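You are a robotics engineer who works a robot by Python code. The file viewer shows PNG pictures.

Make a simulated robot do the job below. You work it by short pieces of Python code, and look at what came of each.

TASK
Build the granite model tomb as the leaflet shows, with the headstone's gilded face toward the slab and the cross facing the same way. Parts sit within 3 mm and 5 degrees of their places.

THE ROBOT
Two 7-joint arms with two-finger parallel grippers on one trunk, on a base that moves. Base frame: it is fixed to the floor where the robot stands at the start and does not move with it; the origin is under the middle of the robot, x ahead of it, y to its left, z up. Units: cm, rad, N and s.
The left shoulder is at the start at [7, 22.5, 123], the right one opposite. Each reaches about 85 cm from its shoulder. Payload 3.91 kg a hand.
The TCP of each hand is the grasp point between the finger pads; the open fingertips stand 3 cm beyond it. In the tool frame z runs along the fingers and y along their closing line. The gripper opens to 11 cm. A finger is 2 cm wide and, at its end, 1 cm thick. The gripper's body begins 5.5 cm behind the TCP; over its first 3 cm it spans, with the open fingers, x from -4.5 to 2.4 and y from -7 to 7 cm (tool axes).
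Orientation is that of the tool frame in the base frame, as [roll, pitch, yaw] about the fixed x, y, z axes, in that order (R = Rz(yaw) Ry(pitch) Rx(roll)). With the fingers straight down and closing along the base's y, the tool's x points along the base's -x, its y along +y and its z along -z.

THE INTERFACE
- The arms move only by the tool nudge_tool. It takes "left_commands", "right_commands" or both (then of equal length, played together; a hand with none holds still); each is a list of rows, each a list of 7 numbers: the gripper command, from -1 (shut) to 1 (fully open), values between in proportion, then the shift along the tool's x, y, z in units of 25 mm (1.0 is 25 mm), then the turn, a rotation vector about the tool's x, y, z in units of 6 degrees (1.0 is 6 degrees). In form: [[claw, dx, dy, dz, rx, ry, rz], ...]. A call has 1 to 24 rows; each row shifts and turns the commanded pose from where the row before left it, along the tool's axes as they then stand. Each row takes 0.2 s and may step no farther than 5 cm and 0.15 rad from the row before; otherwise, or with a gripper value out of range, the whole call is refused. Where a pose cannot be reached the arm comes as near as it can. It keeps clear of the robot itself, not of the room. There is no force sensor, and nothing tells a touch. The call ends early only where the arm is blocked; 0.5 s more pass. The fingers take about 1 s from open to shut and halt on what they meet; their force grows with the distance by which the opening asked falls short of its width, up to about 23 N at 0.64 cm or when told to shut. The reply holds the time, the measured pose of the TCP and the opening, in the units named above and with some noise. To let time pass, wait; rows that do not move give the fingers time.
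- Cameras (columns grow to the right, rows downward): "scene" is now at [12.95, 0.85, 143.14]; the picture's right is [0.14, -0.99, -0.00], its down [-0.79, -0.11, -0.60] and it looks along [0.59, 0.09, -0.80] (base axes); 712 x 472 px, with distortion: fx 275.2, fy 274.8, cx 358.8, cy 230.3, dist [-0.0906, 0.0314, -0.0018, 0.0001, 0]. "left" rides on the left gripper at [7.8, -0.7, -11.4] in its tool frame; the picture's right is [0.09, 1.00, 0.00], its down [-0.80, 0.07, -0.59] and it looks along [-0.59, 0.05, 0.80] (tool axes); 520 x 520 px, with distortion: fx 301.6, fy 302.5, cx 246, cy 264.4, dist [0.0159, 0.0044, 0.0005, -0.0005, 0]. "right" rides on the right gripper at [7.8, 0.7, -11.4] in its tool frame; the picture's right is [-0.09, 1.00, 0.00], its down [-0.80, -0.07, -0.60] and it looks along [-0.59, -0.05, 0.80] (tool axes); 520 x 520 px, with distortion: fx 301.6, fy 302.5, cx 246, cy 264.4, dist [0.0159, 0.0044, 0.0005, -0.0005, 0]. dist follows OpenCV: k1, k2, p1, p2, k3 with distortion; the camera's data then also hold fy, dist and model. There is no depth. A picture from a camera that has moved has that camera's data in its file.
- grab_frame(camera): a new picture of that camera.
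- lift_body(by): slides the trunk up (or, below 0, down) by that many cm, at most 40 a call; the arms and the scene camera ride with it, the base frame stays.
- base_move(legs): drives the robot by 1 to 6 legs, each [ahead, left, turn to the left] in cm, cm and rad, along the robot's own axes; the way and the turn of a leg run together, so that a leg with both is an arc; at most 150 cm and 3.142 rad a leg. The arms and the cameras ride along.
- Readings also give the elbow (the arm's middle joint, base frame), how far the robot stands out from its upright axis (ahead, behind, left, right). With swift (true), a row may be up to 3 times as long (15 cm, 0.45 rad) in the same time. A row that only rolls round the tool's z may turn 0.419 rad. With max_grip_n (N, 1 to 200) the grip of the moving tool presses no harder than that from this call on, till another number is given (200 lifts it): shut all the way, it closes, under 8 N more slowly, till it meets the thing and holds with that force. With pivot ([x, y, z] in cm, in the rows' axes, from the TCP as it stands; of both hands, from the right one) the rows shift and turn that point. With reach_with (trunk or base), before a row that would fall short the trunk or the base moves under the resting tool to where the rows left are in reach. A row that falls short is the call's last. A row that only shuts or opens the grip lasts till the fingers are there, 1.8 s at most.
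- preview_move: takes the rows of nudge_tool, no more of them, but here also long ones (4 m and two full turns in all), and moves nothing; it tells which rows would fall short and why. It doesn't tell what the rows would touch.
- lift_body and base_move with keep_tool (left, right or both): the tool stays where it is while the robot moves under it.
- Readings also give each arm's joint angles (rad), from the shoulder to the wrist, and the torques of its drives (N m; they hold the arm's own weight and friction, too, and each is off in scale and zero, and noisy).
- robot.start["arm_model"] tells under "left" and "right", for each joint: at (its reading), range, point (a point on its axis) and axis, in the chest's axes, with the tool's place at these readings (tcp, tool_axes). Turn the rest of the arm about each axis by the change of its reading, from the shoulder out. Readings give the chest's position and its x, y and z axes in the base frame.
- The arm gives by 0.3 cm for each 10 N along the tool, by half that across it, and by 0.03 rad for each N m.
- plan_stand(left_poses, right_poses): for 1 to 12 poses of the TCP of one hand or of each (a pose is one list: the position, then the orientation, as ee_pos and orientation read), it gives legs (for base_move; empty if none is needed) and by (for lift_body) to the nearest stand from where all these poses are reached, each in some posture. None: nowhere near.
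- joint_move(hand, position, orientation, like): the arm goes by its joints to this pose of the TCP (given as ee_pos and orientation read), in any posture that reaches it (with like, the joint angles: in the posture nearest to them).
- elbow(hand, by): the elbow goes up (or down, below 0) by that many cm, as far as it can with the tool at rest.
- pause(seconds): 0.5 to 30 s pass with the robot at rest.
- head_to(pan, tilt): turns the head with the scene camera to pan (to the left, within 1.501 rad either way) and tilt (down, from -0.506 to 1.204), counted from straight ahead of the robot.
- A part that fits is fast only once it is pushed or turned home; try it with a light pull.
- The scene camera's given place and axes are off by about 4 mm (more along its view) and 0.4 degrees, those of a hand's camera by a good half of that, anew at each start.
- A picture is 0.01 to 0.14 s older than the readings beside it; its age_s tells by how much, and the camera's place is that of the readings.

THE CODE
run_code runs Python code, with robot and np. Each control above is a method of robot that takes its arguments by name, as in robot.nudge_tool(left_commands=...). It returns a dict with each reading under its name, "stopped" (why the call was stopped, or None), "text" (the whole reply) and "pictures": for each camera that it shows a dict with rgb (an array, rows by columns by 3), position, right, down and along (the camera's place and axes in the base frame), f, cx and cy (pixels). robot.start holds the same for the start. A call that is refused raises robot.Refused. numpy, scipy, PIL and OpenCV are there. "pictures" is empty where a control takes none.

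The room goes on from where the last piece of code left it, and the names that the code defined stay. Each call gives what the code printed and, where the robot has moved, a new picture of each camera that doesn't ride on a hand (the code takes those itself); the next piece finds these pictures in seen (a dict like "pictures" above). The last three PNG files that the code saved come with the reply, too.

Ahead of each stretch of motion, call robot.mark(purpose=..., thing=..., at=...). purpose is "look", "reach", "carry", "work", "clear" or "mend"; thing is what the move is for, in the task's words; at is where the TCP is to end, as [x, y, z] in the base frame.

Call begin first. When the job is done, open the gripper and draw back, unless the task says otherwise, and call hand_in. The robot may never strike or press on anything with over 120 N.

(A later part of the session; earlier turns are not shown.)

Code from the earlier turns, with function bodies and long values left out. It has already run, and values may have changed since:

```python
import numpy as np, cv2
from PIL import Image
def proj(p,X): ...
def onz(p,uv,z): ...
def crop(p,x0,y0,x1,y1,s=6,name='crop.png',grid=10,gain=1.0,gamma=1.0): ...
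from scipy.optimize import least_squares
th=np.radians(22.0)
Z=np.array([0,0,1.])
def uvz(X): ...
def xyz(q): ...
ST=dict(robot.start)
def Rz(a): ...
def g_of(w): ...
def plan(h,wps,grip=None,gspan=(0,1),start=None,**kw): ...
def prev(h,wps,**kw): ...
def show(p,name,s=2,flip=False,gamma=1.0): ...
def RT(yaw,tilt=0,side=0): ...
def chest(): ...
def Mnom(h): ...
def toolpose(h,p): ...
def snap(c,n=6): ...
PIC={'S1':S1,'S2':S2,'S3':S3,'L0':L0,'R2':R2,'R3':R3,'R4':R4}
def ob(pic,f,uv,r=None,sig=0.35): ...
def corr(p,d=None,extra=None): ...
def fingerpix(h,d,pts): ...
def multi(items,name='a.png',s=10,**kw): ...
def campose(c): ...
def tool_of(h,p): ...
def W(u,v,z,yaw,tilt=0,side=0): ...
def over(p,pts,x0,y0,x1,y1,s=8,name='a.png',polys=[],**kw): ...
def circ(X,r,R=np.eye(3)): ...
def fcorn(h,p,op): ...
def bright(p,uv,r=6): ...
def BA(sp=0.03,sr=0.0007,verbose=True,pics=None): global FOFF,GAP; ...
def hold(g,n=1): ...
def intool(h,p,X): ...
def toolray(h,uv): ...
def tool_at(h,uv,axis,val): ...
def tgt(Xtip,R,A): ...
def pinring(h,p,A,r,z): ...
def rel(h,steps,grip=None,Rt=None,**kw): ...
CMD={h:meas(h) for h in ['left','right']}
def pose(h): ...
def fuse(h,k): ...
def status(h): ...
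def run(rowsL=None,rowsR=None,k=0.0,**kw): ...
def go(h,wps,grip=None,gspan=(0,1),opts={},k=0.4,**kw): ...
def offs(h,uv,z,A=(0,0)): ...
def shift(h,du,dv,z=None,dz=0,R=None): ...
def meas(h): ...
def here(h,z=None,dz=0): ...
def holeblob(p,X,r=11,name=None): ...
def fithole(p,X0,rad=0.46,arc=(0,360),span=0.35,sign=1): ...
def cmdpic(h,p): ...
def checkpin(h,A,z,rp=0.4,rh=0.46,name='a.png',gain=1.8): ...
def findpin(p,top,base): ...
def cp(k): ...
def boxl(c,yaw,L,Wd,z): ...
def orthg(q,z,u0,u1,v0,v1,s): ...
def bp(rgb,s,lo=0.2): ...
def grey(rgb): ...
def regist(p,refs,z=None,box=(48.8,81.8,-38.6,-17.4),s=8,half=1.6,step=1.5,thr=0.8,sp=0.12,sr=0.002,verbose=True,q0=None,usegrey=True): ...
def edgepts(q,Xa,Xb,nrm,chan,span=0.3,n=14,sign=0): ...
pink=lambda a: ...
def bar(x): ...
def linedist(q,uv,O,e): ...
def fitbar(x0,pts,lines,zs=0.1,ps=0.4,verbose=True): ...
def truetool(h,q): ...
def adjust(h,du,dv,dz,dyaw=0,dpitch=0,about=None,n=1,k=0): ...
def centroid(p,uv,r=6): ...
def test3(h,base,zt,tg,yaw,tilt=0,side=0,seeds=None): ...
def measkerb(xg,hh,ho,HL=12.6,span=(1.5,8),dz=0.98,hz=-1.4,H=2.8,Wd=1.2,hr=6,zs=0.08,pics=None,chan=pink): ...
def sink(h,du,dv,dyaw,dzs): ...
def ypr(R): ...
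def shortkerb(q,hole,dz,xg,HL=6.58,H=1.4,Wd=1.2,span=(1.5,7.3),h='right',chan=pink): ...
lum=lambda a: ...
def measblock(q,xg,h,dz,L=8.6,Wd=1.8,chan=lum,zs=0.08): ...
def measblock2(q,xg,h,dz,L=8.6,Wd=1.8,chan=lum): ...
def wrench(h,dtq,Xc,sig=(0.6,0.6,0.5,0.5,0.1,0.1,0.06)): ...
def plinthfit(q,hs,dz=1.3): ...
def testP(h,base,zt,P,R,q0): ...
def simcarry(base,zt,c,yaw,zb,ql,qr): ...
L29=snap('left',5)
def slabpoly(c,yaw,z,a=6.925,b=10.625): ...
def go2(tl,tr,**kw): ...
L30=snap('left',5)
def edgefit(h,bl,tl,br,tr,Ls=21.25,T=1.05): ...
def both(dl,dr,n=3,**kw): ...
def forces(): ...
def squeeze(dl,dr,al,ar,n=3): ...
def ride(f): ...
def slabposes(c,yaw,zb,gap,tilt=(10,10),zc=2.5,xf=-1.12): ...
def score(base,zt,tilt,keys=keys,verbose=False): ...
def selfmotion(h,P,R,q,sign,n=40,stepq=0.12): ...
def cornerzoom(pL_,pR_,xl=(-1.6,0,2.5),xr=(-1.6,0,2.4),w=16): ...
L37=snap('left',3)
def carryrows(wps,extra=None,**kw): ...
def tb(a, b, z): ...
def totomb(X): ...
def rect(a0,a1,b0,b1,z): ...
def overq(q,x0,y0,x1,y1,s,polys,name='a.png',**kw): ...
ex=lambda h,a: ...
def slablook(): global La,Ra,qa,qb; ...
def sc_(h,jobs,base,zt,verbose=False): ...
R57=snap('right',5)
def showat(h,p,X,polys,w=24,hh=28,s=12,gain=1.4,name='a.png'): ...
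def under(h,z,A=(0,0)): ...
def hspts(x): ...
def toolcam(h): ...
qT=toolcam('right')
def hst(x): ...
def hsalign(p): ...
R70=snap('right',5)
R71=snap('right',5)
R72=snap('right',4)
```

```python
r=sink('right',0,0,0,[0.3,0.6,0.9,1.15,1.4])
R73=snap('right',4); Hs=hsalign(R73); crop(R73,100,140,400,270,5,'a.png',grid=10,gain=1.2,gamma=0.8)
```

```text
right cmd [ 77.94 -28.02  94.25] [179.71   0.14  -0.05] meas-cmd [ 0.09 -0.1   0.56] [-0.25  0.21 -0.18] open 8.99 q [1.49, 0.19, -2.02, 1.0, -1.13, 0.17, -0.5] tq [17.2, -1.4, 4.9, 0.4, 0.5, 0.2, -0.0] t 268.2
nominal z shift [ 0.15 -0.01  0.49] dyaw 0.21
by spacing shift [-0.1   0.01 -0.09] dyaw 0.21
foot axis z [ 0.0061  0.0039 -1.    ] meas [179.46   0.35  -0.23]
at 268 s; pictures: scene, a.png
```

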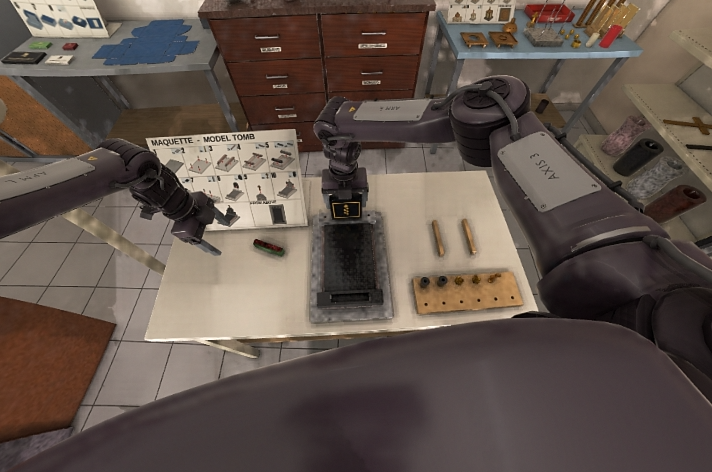

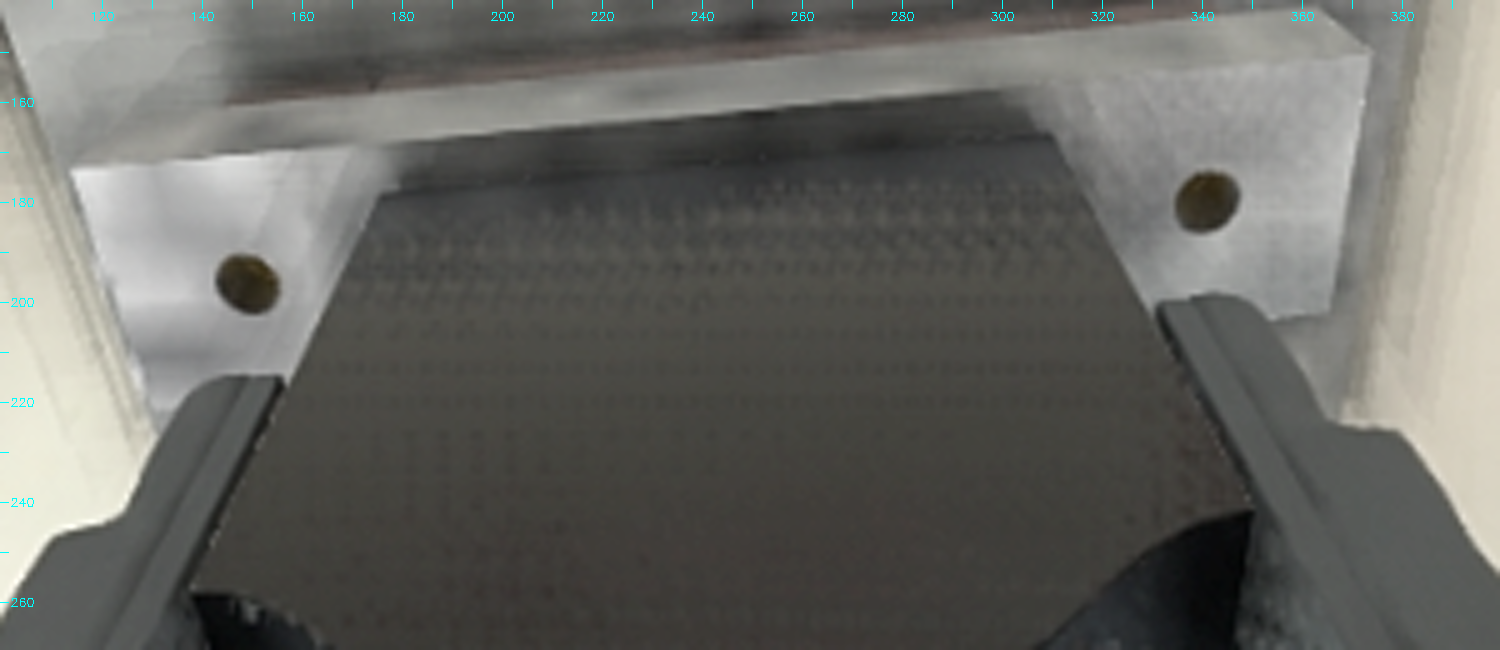

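```python
multi([(R57,143,232,32,40),(L29,126,56,34,24)],'a.png',s=12,grid=5,gain=1.4)
multi([(L37,93,67,34,28),(L30,50,65,50,36)],'b.png',s=9,grid=5,gain=1.4)
```

```text
at 268 s; pictures: a.png, b.png
```

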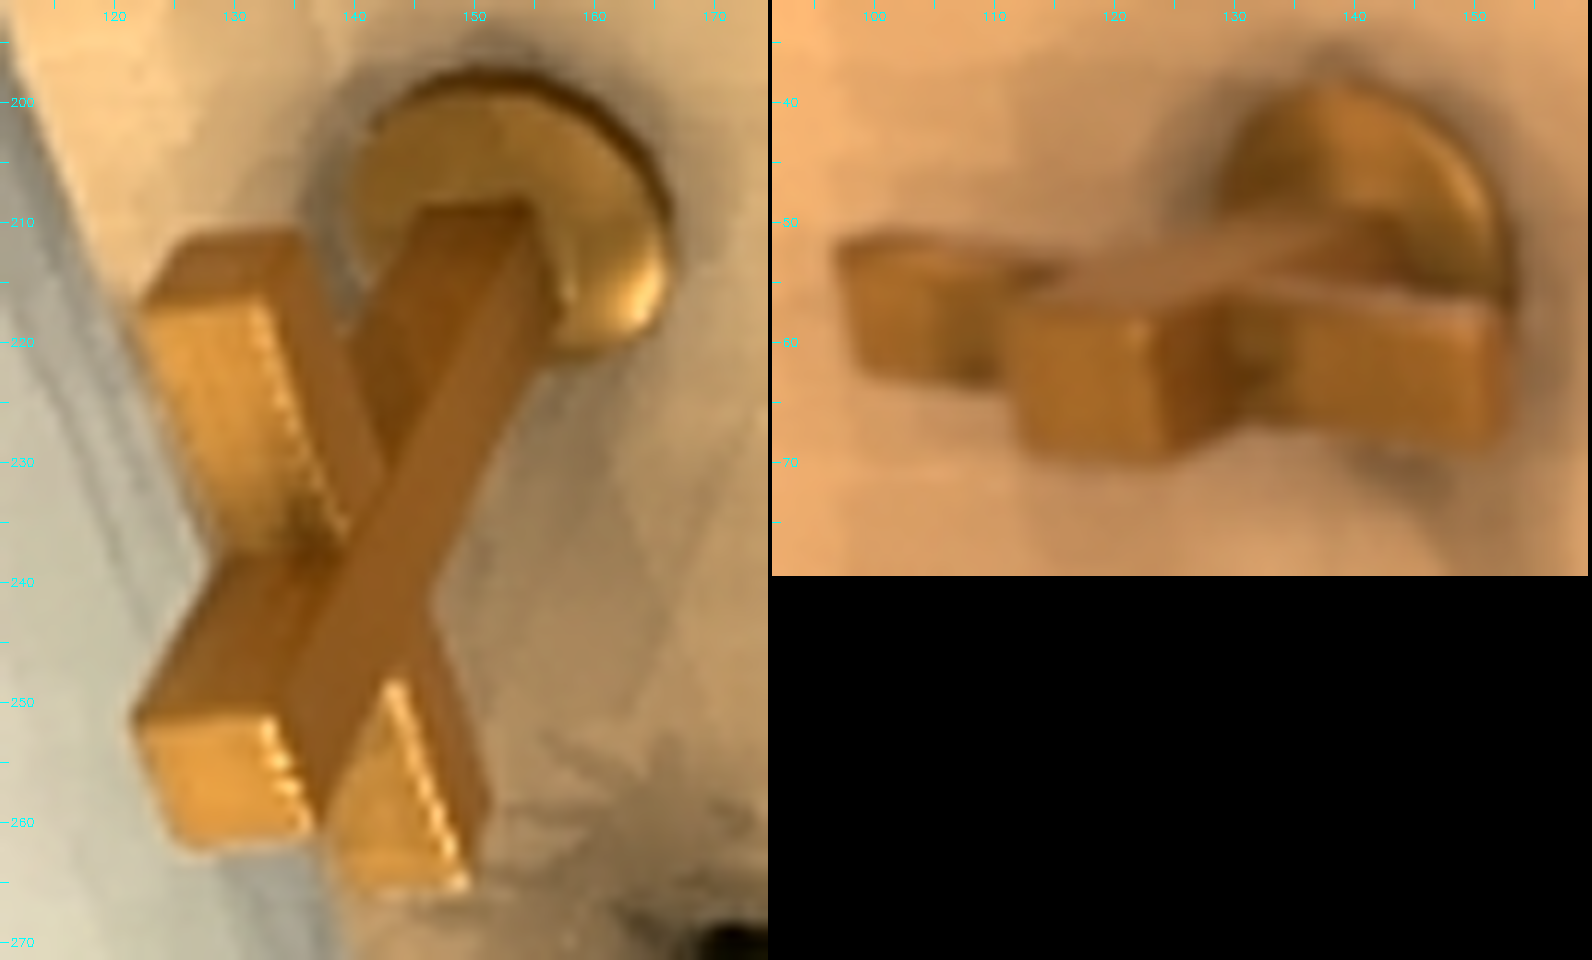

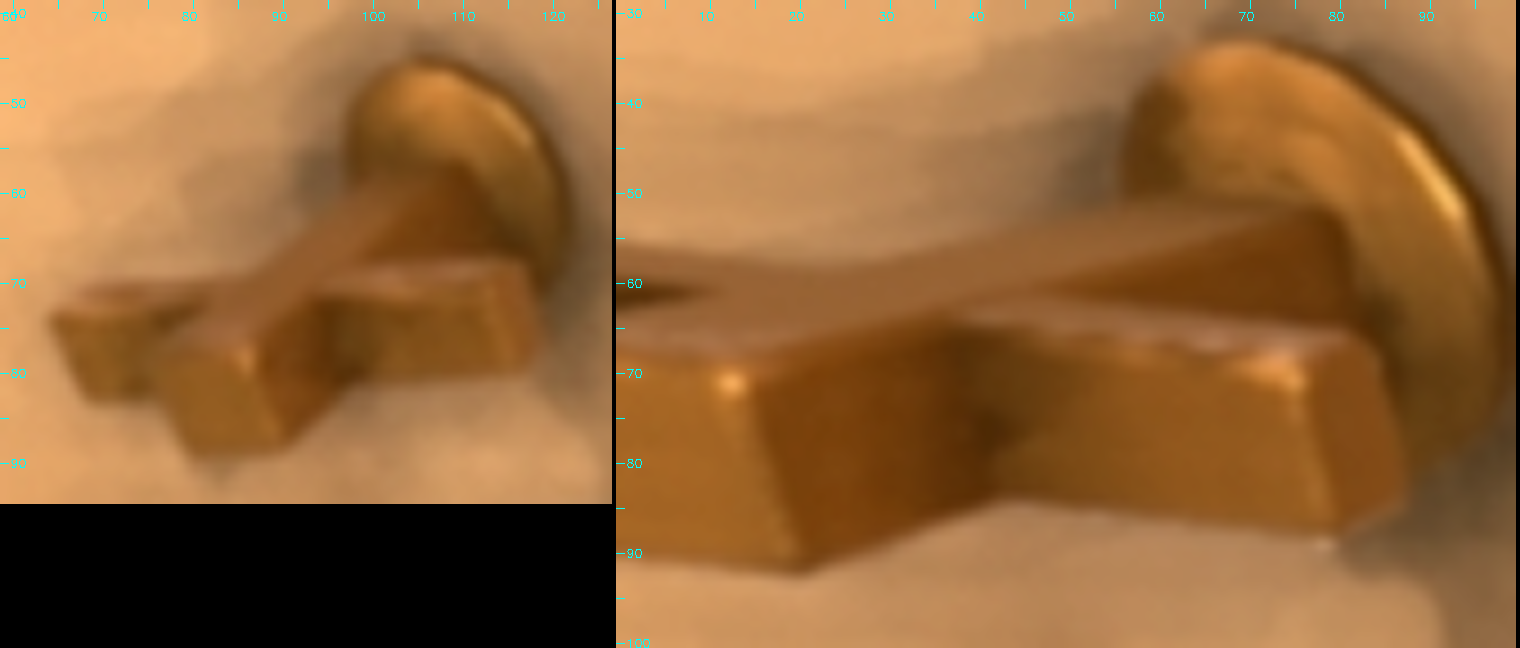

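```python
def crosspts(x,ks):
    u,v,y,t,w,sp,z0,za,zb,zt=x; e=xyz([-np.sin(y),np.cos(y),0]); n=xyz([np.cos(y),np.sin(y),0]); c=xyz([u,v,0])
    D={'top':(w/2,zt),'arm':(sp/2,zb),'armb':(sp/2,za),'base':(w/2,z0)}
    return np.array([c+n*a*t/2+e*b*D[k][0]+Z*D[k][1] for k,a,b in ks])
O57=[(('top',1,-1),(121.3,251.3)),(('top',-1,-1),(133,250.8)),(('top',-1,1),(137,261.8)),(('top',1,1),(125.3,262.5)),(('arm',1,-1),(122,217)),(('arm',-1,-1),(132.5,216.2)),(('armb',-1,-1),(135.6,210.6)),(('armb',1,-1),(125.5,211.3)),(('arm',-1,1),(149.5,266)),(('armb',-1,1),(151.5,258.5)),(('base',-1,-1),(154.5,208.2)),(('base',1,-1),(145.5,208.8))]
O23=[(('top',1,-1),(102.6,132.3)),(('top',-1,-1),(115.4,131.3)),(('top',-1,1),(119.1,146.5)),(('top',1,1),(106.9,147.3)),(('arm',1,-1),(102.9,97.5)),(('arm',-1,-1),(114.6,96.2)),(('armb',-1,-1),(118.6,94.8)),(('arm',1,1),(124.3,163.7)),(('arm',-1,1),(134.3,163)),(('armb',-1,1),(137.6,158.5)),(('base',-1,-1),(141.3,111.7))]
O29=[(('top',-1,-1),(111,57)),(('top',-1,1),(122.8,58)),(('top',1,1),(124.5,70)),(('top',1,-1),(112.5,69)),(('arm',-1,-1),(96.8,52)),(('arm',1,-1),(99,62.8)),(('arm',-1,1),(149.8,57.5)),(('arm',1,1),(150.5,69))]
cams=[(corr(R57),O57),(cp('R23'),O23),(corr(L29),O29)]
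def f(x): return np.r_[np.concatenate([(proj(corr(q,x[10+3*i:13+3*i].tolist()+[0,0,0] and np.r_[x[10+3*i:13+3*i],0,0,0]),crosspts(x[:10],[k for k,_ in O]))-[p for _,p in O]).ravel()/0.5 for i,(q,O) in enumerate(cams)]),x[10:]/0.1]
so=least_squares(f,[56.4,-68.4,0,0.6,0.6,3.3,82,85,85.6,87]+[0]*9); CRX=so.x[:10]; print(CRX.round(2),np.degrees(CRX[2]).round(2),np.abs(so.fun).max().round(1),so.x[10:].round(2))
cand=[]
for k_,p in list(globals().items()):
    if isinstance(p,dict) and 'rgb' in p and p.get('cam') in('left','right') and k_[0] in 'LR':
        X=xyz([56.4,-68.4,85]); 
        if (X-p['position'])@p['along']>5 and uvz(p['position'])[0]>59:
            px=proj(p,X)[0]
            if -5<px[0]<525 and 0<px[1]<(310 if 40<px[0]<470 else 340): cand.append(k_); print(k_,uvz(p['position']).round(0),px.round(0))
```

```text
[ 56.34 -68.5   -0.01   0.52   0.62   2.89  82.25  84.78  85.36  86.55] -0.29 2.5 [ 0.04 -0.    0.08 -0.09 -0.01 -0.08  0.02 -0.03 -0.04]
R53 [ 87. -64. 106.] [343. 303.]
at 268 s; pictures: none, as the robot has not moved
```

```python
x_,y_,hd=ST['robot x, y, heading']; BASE=(*uvz([x_,y_,0])[:2],np.degrees(hd-th)); print(np.round(BASE,1),chest()[0])
for t in(0,10,15,20):
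    print(t,sc_('right',[(56.35,-68.9,86.5,90,t),(77.9,-28.5,103,90,t),(77.9,-28.5,107,90,t),(70,-42,106,90,t)],BASE,chest()[0][2],t in(10,15)))
print(ST['trunk travel left (down, up)'])
```

```text
[ 19.5 -29.2  10.9] [ 29.25 -19.51 136.42]
0 [0.72, 0.31, 0.3, 0.27]
right (56.35, -68.9, 86.5, 90, 10) [ 0.91  1.53 -1.77  1.68 -0.66  0.06  0.29] 0.0 0.79
right (77.9, -28.5, 103, 90, 10) [ 1.63  0.4  -1.95  1.26 -1.09  0.25  1.1 ] 0.0 0.38
right (77.9, -28.5, 107, 90, 10) [ 1.74  0.41 -2.    1.32 -1.1   0.32  1.15] 0.0 0.36
right (70, -42, 106, 90, 10) [ 1.75  0.94 -1.96  1.82 -1.16  0.13  1.07] 0.0 0.31
10 [0.79, 0.38, 0.36, 0.31]
right (56.35, -68.9, 86.5, 90, 15) [ 0.89  1.53 -1.77  1.64 -0.63  0.18  0.27] 0.0 0.8
right (77.9, -28.5, 103, 90, 15) [ 1.59  0.47 -1.89  1.3  -1.05  0.23  1.07] 0.0 0.42
right (77.9, -28.5, 107, 90, 15) [ 1.7   0.48 -1.93  1.35 -1.07  0.3   1.12] 0.0 0.4
right (70, -42, 106, 90, 15) [ 1.68  1.01 -1.88  1.83 -1.13  0.15  1.01] 0.0 0.34
15 [0.8, 0.42, 0.4, 0.34]
20 [0.8, 0.46, 0.43, 0.38]
[-86.0, 8.0]
at 268 s; pictures: none, as the robot has not moved
```

```python
robot.mark(purpose='clear',thing='headstone',at=xyz([71,-30,99]).round(1).tolist())
r=rel('right',[(0,0,0.3),(0,0,0.15),(0,0,0)],grip=1.0)
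robot.mark(purpose='reach',thing='cross',at=xyz([56.35,-68.8,86.5]).round(1).tolist())
wp=[shift('right',-0.5,0,dz=3.5),W(70,-29,99,179),W(64,-45,97,155,3),W(60,-64,92.5,128,7)]
t=prev('right',wp)['text']
a=plan('right',wp,blend=2.5); n=len(a)
r=go('right',wp,grip=g_of(2.6),gspan=(0.38,1.0),blend=2.5)
R74=snap('right',5); PIC['R74']=R74; show(R74,'a.png')
c=proj(corr(R74),xyz([56.35,-68.5,84.5]))[0]; multi([(R74,c[0],c[1],40,40)],'b.png',s=11,gain=1.4)
```

```text
right cmd [ 77.94 -28.02  94.7 ] [179.71   0.14  -0.05] meas-cmd [-0.01 -0.04 -0.11] [-0.19 -0.32  0.23] open 10.97 q [1.48, 0.19, -2.02, 1.0, -1.13, 0.17, -0.5] tq [21.9, 0.0, 6.0, 0.1, 0.1, 0.0, 0.1] t 268.9
14 every row is in reach
right cmd [ 60.  -64.   92.5] [128.    -4.3    5.51] meas-cmd [-0.15  0.   -0.08] [ 0.01 -0.07  0.22] open 2.56 q [1.51, 1.46, -2.12, 1.8, -0.99, -0.02, -0.17] tq [8.2, 0.5, 6.2, 1.6, -0.0, 0.2, 0.1] t 272.9
at 273 s; pictures: scene, a.png, b.png
```

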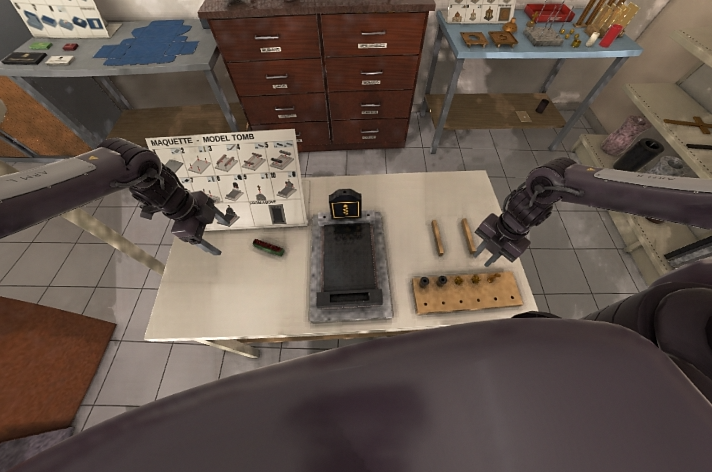

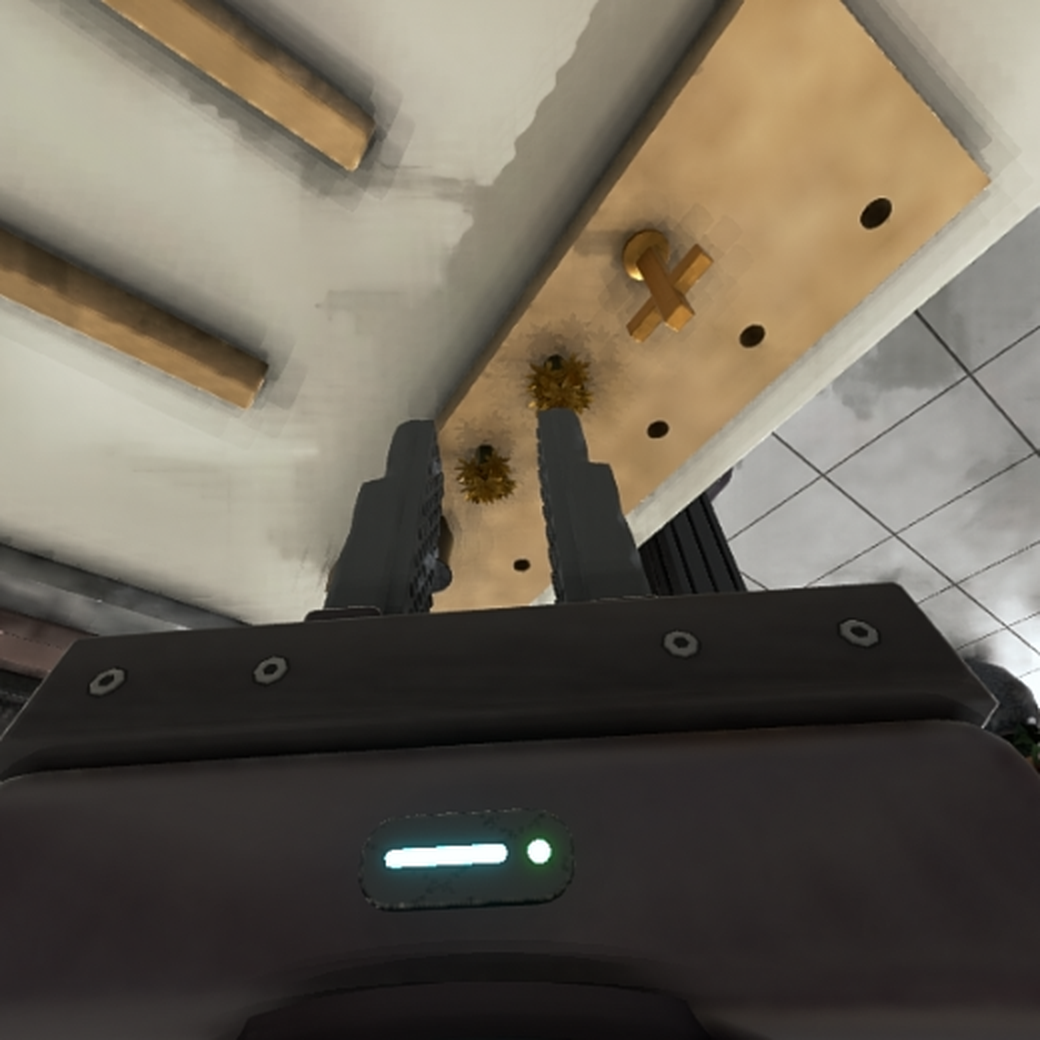

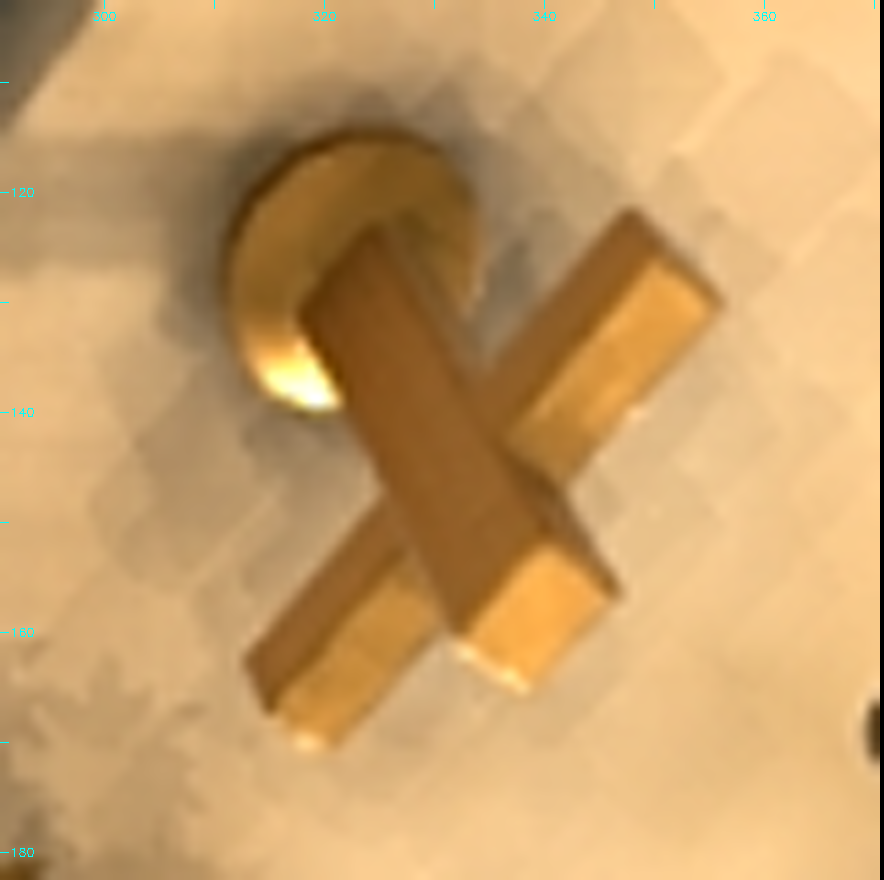

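```python
def at(u,v,z,yaw,tilt,pt=(0,0,1.3)):
    R=RT(yaw,tilt); return (xyz([u,v,z])-R@np.array(pt,float),R)
r=go('right',[at(56.38,-68.45,90,95,10),at(56.38,-68.45,88.6,89.7,10)],vmax=3.5,blend=1.5)
R75=snap('right',5); PIC['R75']=R75
def crosswire(x):
    k=lambda *a: crosspts(x,list(a))
    return [k(('top',1,-1),('top',-1,-1),('top',-1,1),('top',1,1)),k(('arm',1,-1),('arm',-1,-1),('arm',-1,1),('arm',1,1)),k(('arm',1,-1),('arm',-1,-1),('armb',-1,-1),('armb',1,-1)),circ(xyz([x[0],x[1],81.44]),0.8)]
showat('right',R75,xyz([56.36,-68.45,84.3]),crosswire(CRX),w=24,hh=42,s=11)
```

```text
right cmd [ 56.38 -68.68  89.88] [89.7   0.05 10.  ] meas-cmd [-0.07 -0.04 -0.13] [-0.18 -0.36  0.24] open 2.56 q [1.4, 1.63, -2.14, 1.77, -0.78, 0.05, 0.29] tq [6.0, 2.6, 6.0, 2.1, 0.1, 0.2, -0.0] t 274.7
at 275 s; pictures: scene, a.png
```

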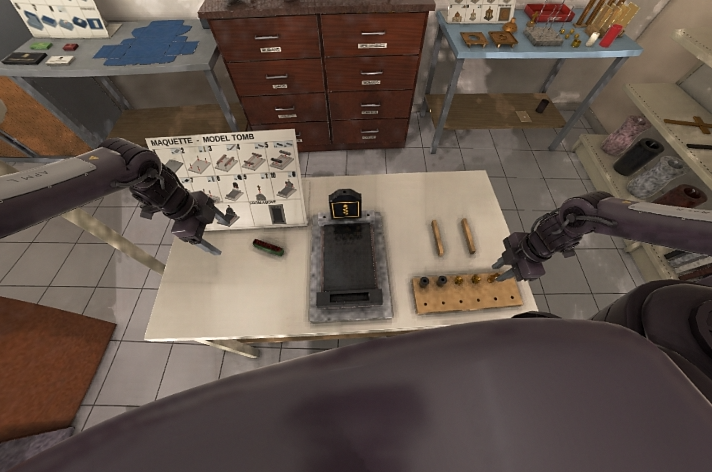

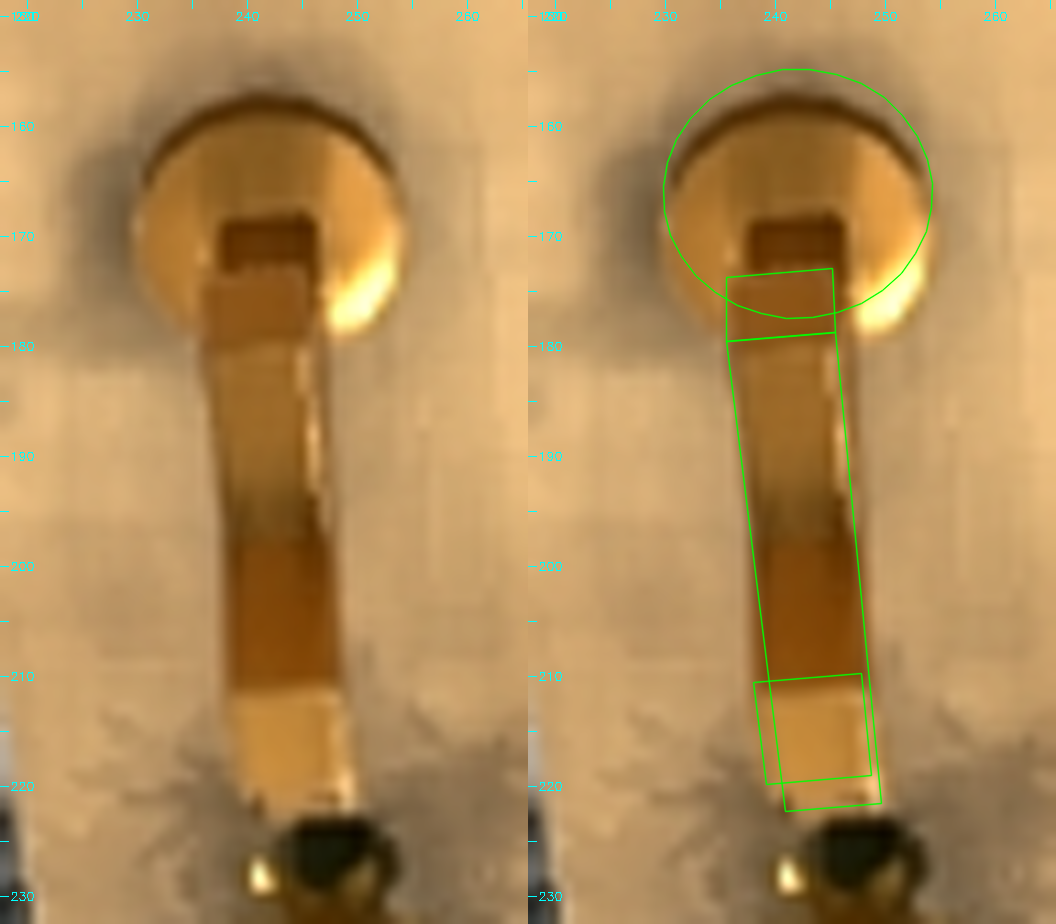

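```python
r=go('right',[shift('right',0.01,0.08,dz=-3.5)],grip=g_of(1.5),vmax=1.5,acc=0.7,k=0)
r=run(rowsR=hold(-1))
R76=snap('right',5); PIC['R76']=R76
showat('right',R76,xyz([56.36,-68.45,84.0]),crosswire(CRX),w=24,hh=48,s=10,gain=1.7); show(R76,'b.png')
```

```text
right cmd [ 56.36 -68.61  86.33] [89.63 -0.09 10.09] meas-cmd [0.03 0.06 0.09] [ 0.2   0.01 -0.14] open 1.52 q [1.32, 1.53, -2.2, 1.7, -0.64, 0.05, 0.32] tq [6.4, 3.6, 5.4, 1.9, 0.1, 0.1, -0.0] t 276.0
right cmd [ 56.36 -68.61  86.33] [89.63 -0.09 10.09] meas-cmd [-0.02  0.07 -0.11] [ 0.21  0.01 -0.13] open 0.54 q [1.32, 1.53, -2.19, 1.7, -0.64, 0.06, 0.32] tq [6.4, 3.1, 5.3, 1.9, 0.1, 0.2, 0.0] t 276.7
at 277 s; pictures: scene, a.png, b.png
```

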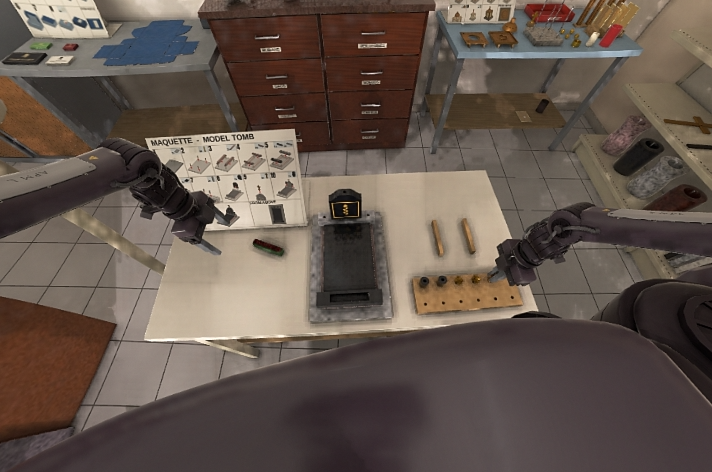

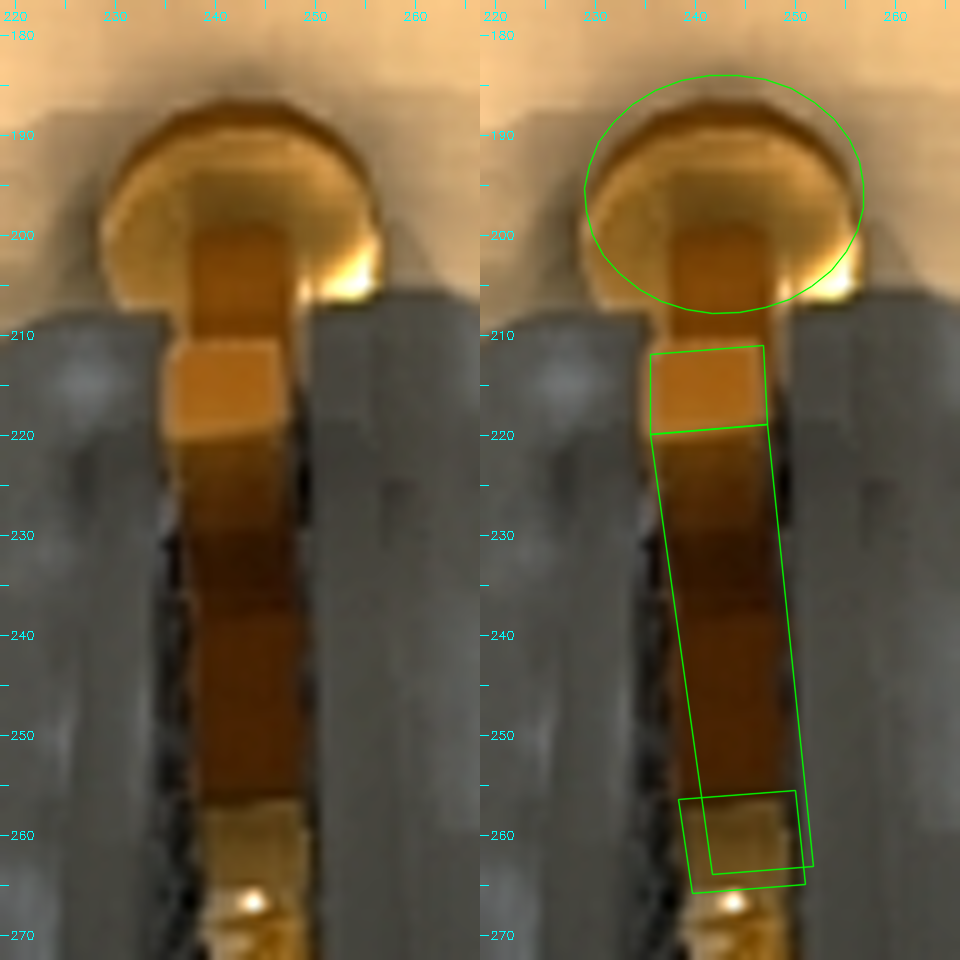

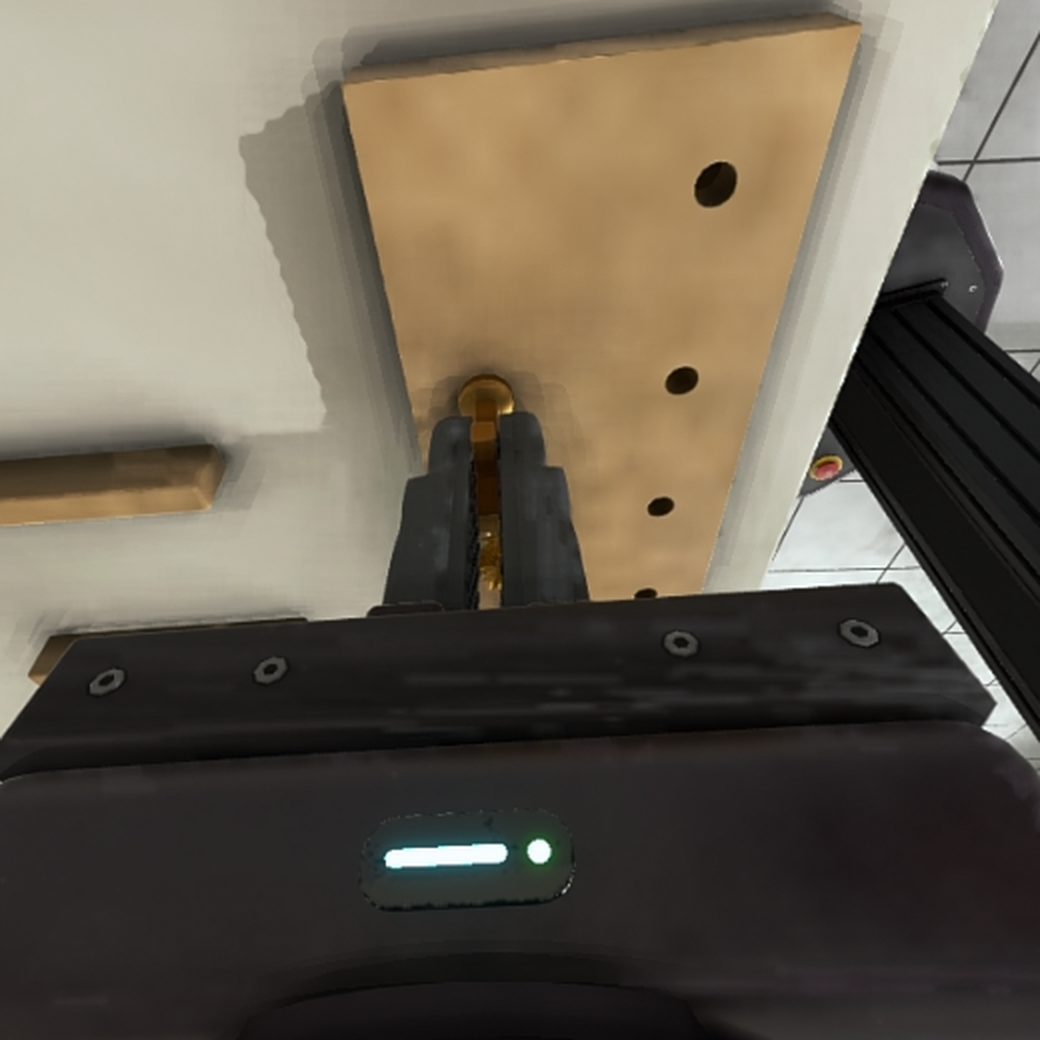

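```python
pc=cmdpic('right',R76); q=corr(pc)
Hs=[fithole(pc,xyz(X),0.43)[0] for X in[(50.85,-73.5,81.44),(50.87,-68.45,81.44),(50.9,-63.45,81.44)]]
X=onz(q,Hs,81.44); print(uvz(X).round(2)); sc=10/np.linalg.norm(X[0]-X[2]); dz=(q['position'][2]-81.44)*(sc-1); print('dz',dz)
zz=81.44-dz*0.7; F_=onz(q,[(242.6,198.4)],zz)[0]; P,R=CMD['right']; FT=R.T@(F_-P); AX=R.T@Z; print(FT.round(2),uvz(F_).round(2))
robot.mark(purpose='carry',thing='cross',at=xyz([77.9,-28.3,103]).round(1).tolist())
def hold_at(h,u,v,z,pt,dyaw=0):
    R=Rz(np.radians(dyaw))@CMD[h][1]; return (xyz([u,v,z])-R@pt,R)
wp=[here('right',dz=4.5),hold_at('right',60,-60,92,FT),hold_at('right',75,-37,102,FT),hold_at('right',77.9,-28.08,102.3,FT,-0.2),hold_at('right',77.9,-28.08,101.0,FT,-0.2)]
t=prev('right',wp)['text']
if 'every row' in t:
    r=go('right',wp,acc=1.2)
    R77=snap('right',6); PIC['R77']=R77; show(R77,'b.png',gamma=0.8); crop(R77,195,80,295,250,6,'a.png',gain=1.5,gamma=0.8)
```

```text
[[ 50.76 -73.34  81.44]
 [ 50.8  -68.32  81.44]
 [ 50.84 -63.29  81.44]]
dz -0.07342433531169042
[ 0.63 -0.02  4.8 ] [ 56.37 -68.39  81.49]
16 every row is in reach
right cmd [ 77.89 -28.3  105.84] [89.43 -0.06 10.09] meas-cmd [ 0.14  0.22 -0.07] [ 0.37  0.   -0.15] open 0.54 q [1.61, 0.44, -1.77, 1.28, -1.25, 0.17, 1.06] tq [21.3, 0.2, 7.7, 0.8, 0.3, 0.2, -0.0] t 281.1
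at 281 s; pictures: scene, b.png, a.png
```

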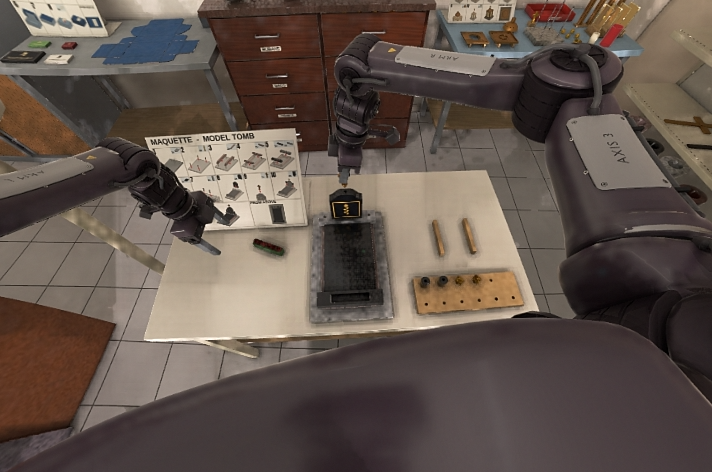

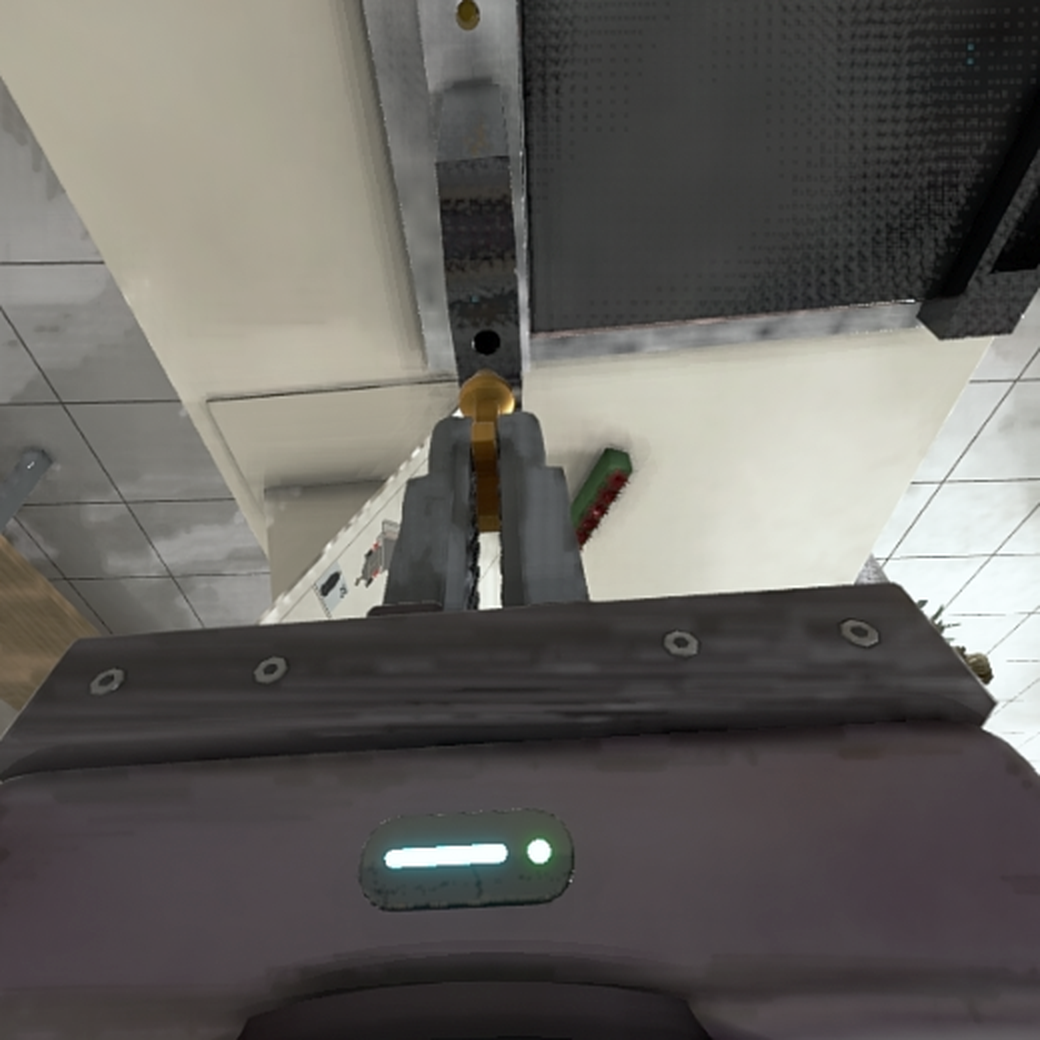

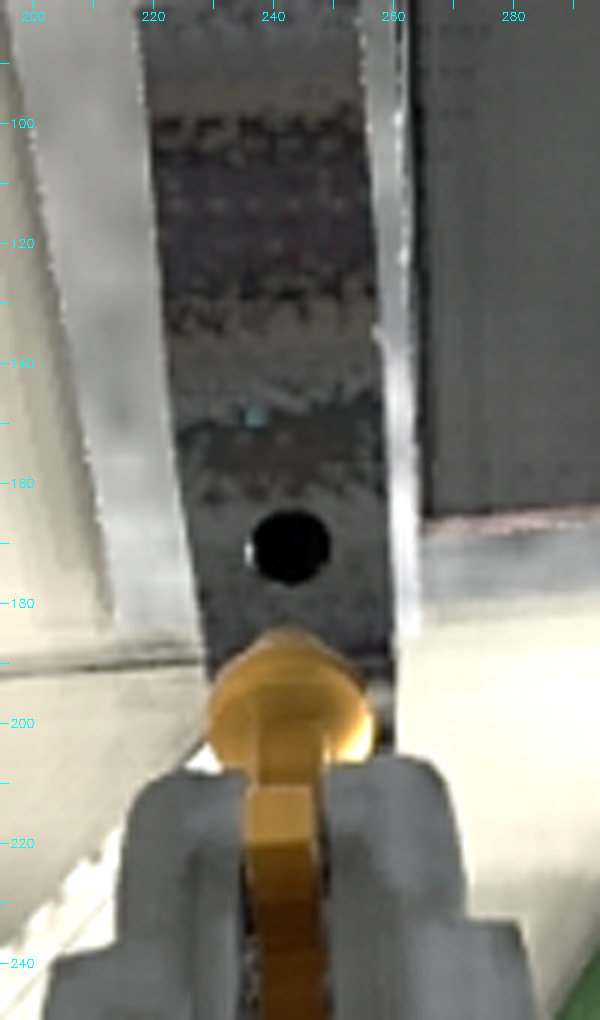

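```python
multi([(R77,234,14,14,14),(R77,236,79,26,14),(R77,243,176,18,18)],'a.png',s=13,grid=5,gain=1.8,gamma=0.8)
pc=cmdpic('right',R77); q=corr(pc); P,R=CMD['right']
u1,X1,r1,_=fithole(pc,xyz([77.8,-28.2,98.01]),0.43,span=0.45); u0,X0,r0,_=fithole(pc,xyz([77.8,-34.8,86.48]),0.43,span=0.45)
print(u1.round(1),uvz(X1).round(2),r1,u0.round(1),uvz(X0).round(2),r0,'shoulder',uvz(onz(q,[(236,79.3)],95.55)[0]).round(2),'foot',uvz(P+R@FT).round(2))
for dz in(-0.2,0,0.2): print(dz,uvz(onz(q,[u1],98.01+dz)[0]-onz(q,[u0],86.48+dz)[0]).round(2),uvz(onz(q,[u1],98.01+dz)[0]-onz(q,[(236,79.3)],95.55+dz)[0]).round(2))
so=least_squares(lambda L_:proj(qT,FT-AX*L_[0]+np.array([0.3*AX[2],0,-0.3*AX[0]])*-1)[0,1]-184.3,[1.0]); print('peg length',so.x)
```

```text
[243.2 170.8] [ 77.87 -28.04  98.01] 0.41 [233.6   7.8] [ 77.73 -34.58  86.48] 0.41 shoulder [ 77.8  -32.5   95.55] foot [ 77.96 -28.   100.97]
-0.2 [ 0.14  6.63 11.53] [0.07 4.52 2.46]
0 [ 0.14  6.54 11.53] [0.07 4.46 2.46]
0.2 [ 0.14  6.45 11.53] [0.06 4.41 2.46]
peg length [0.99300419]
at 281 s; pictures: a.png
```

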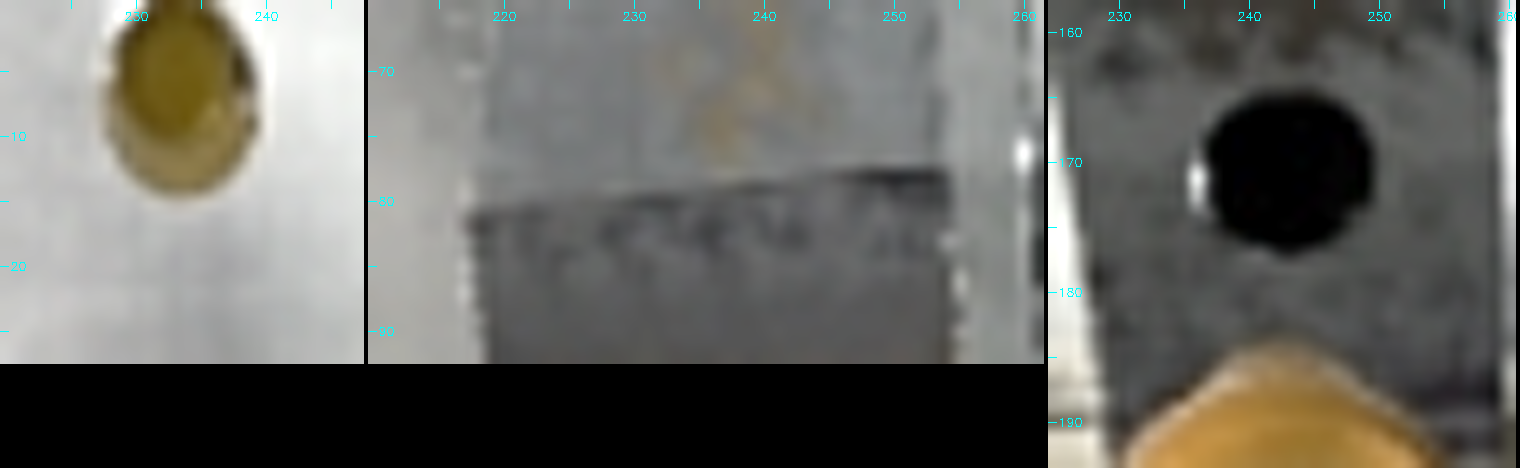

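```python
r=adjust('right',-0.1,0.0,-1.7,n=3)
def crosscheck(p):
    pc=cmdpic('right',p); q=corr(pc); P,R=CMD['right']; F_=P+R@FT
    over(pc,[],222,160,264,212,14,'a.png',polys=[circ(np.r_[F_[:2],97.96],0.43)],grid=5,gain=2.0,gamma=0.8)
    a=np.array(Image.open('a.png')); b=crop(p,222,160,264,212,14,'a.png',grid=5,gain=2.0,gamma=0.8)
    s_=proj(q,np.r_[(F_+xyz([-0.07,-4.48,0]))[:2],95.5])[0]
    c=over(pc,[np.r_[(F_+xyz([a_,-4.48,0]))[:2],95.5] for a_ in(-1.087-0.06,1.087-0.06)],int(s_[0])-26,int(s_[1])-14,int(s_[0])+26,int(s_[1])+14,10,'a.png',grid=5,gain=1.8,gamma=0.8)
    Image.fromarray(np.hstack([b,a,np.pad(c,((0,a.shape[0]-c.shape[0]),(0,0),(0,0)))])).save('a.png'); print('foot',uvz(F_).round(2))
R78=snap('right',5); crosscheck(R78)
```

```text
right cmd [ 77.85 -28.21 104.11] [89.58 -0.06 10.03] meas-cmd [-0.04 -0.13  0.08] [ 0.23 -0.07 -0.11] open 0.54 q [1.59, 0.44, -1.8, 1.28, -1.21, 0.17, 1.06] tq [20.9, 0.5, 7.9, 1.0, 0.4, 0.1, 0.0] t 282.0
foot [ 77.86 -28.    99.27]
at 282 s; pictures: scene, a.png
```

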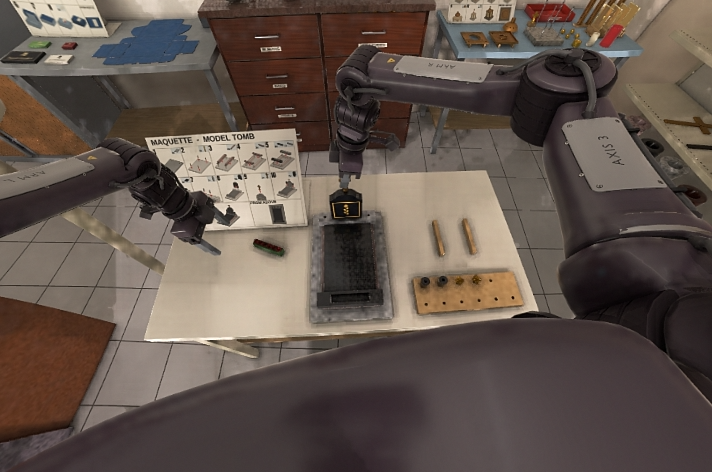

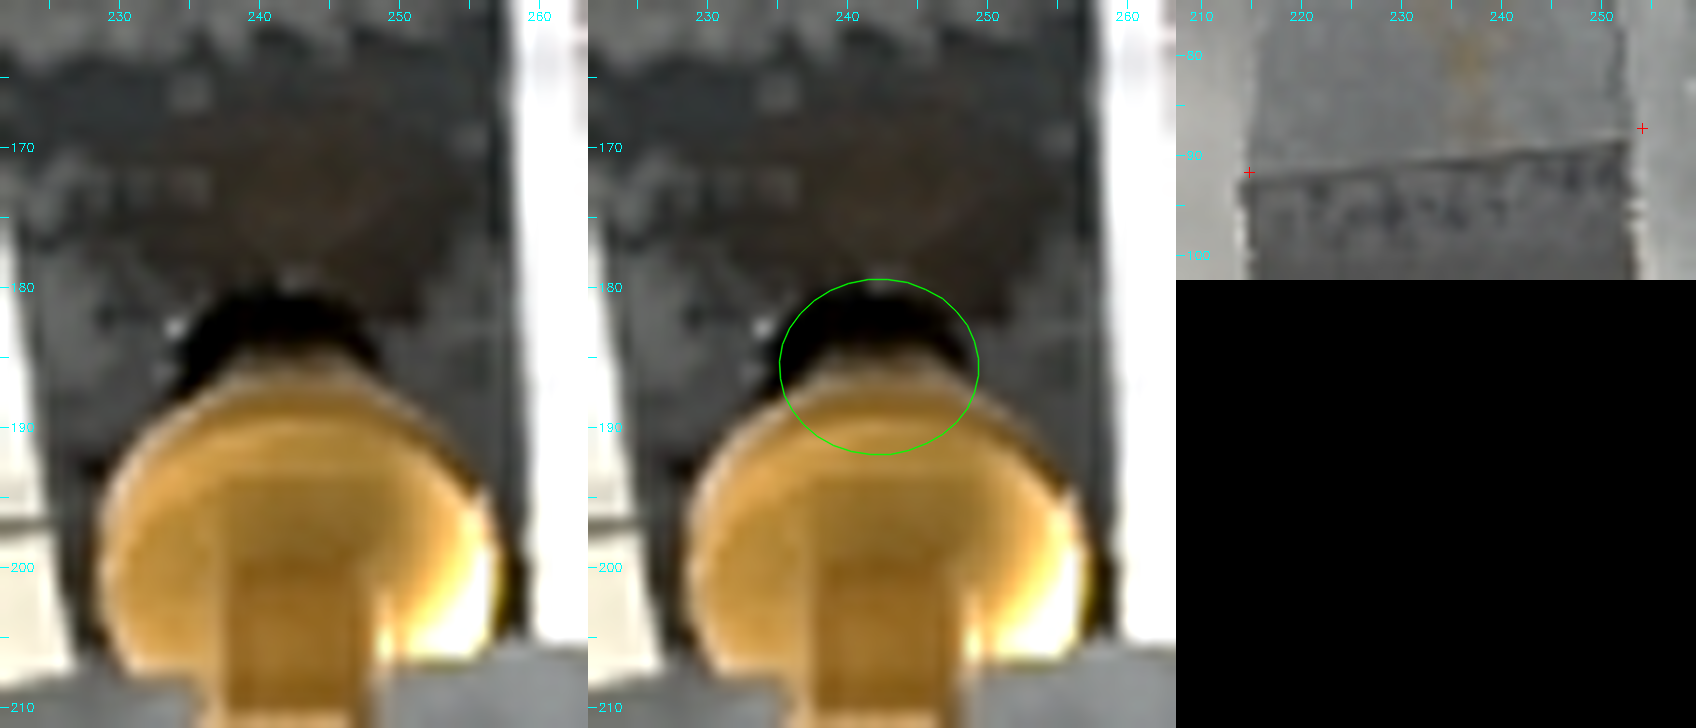

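```python
r=sink('right',0.06,0.06,0,[0.15,0.4,0.7,1.0,1.3,1.55])
R79=snap('right',5); crosscheck(R79)
S15=snap('scene',4); crop(S15,310,150,390,230,10,'b.png',gain=1.5)
```

```text
right cmd [ 77.91 -28.15 102.56] [89.58 -0.06 10.03] meas-cmd [ 0.   -0.02  0.3 ] [ 0.25  0.12 -0.09] open 0.54 q [1.57, 0.42, -1.81, 1.25, -1.18, 0.15, 1.05] tq [18.2, -0.1, 6.6, 1.2, 0.3, 0.1, 0.0] t 283.5
foot [ 77.92 -27.94  97.72]
at 283 s; pictures: scene, a.png, b.png
```

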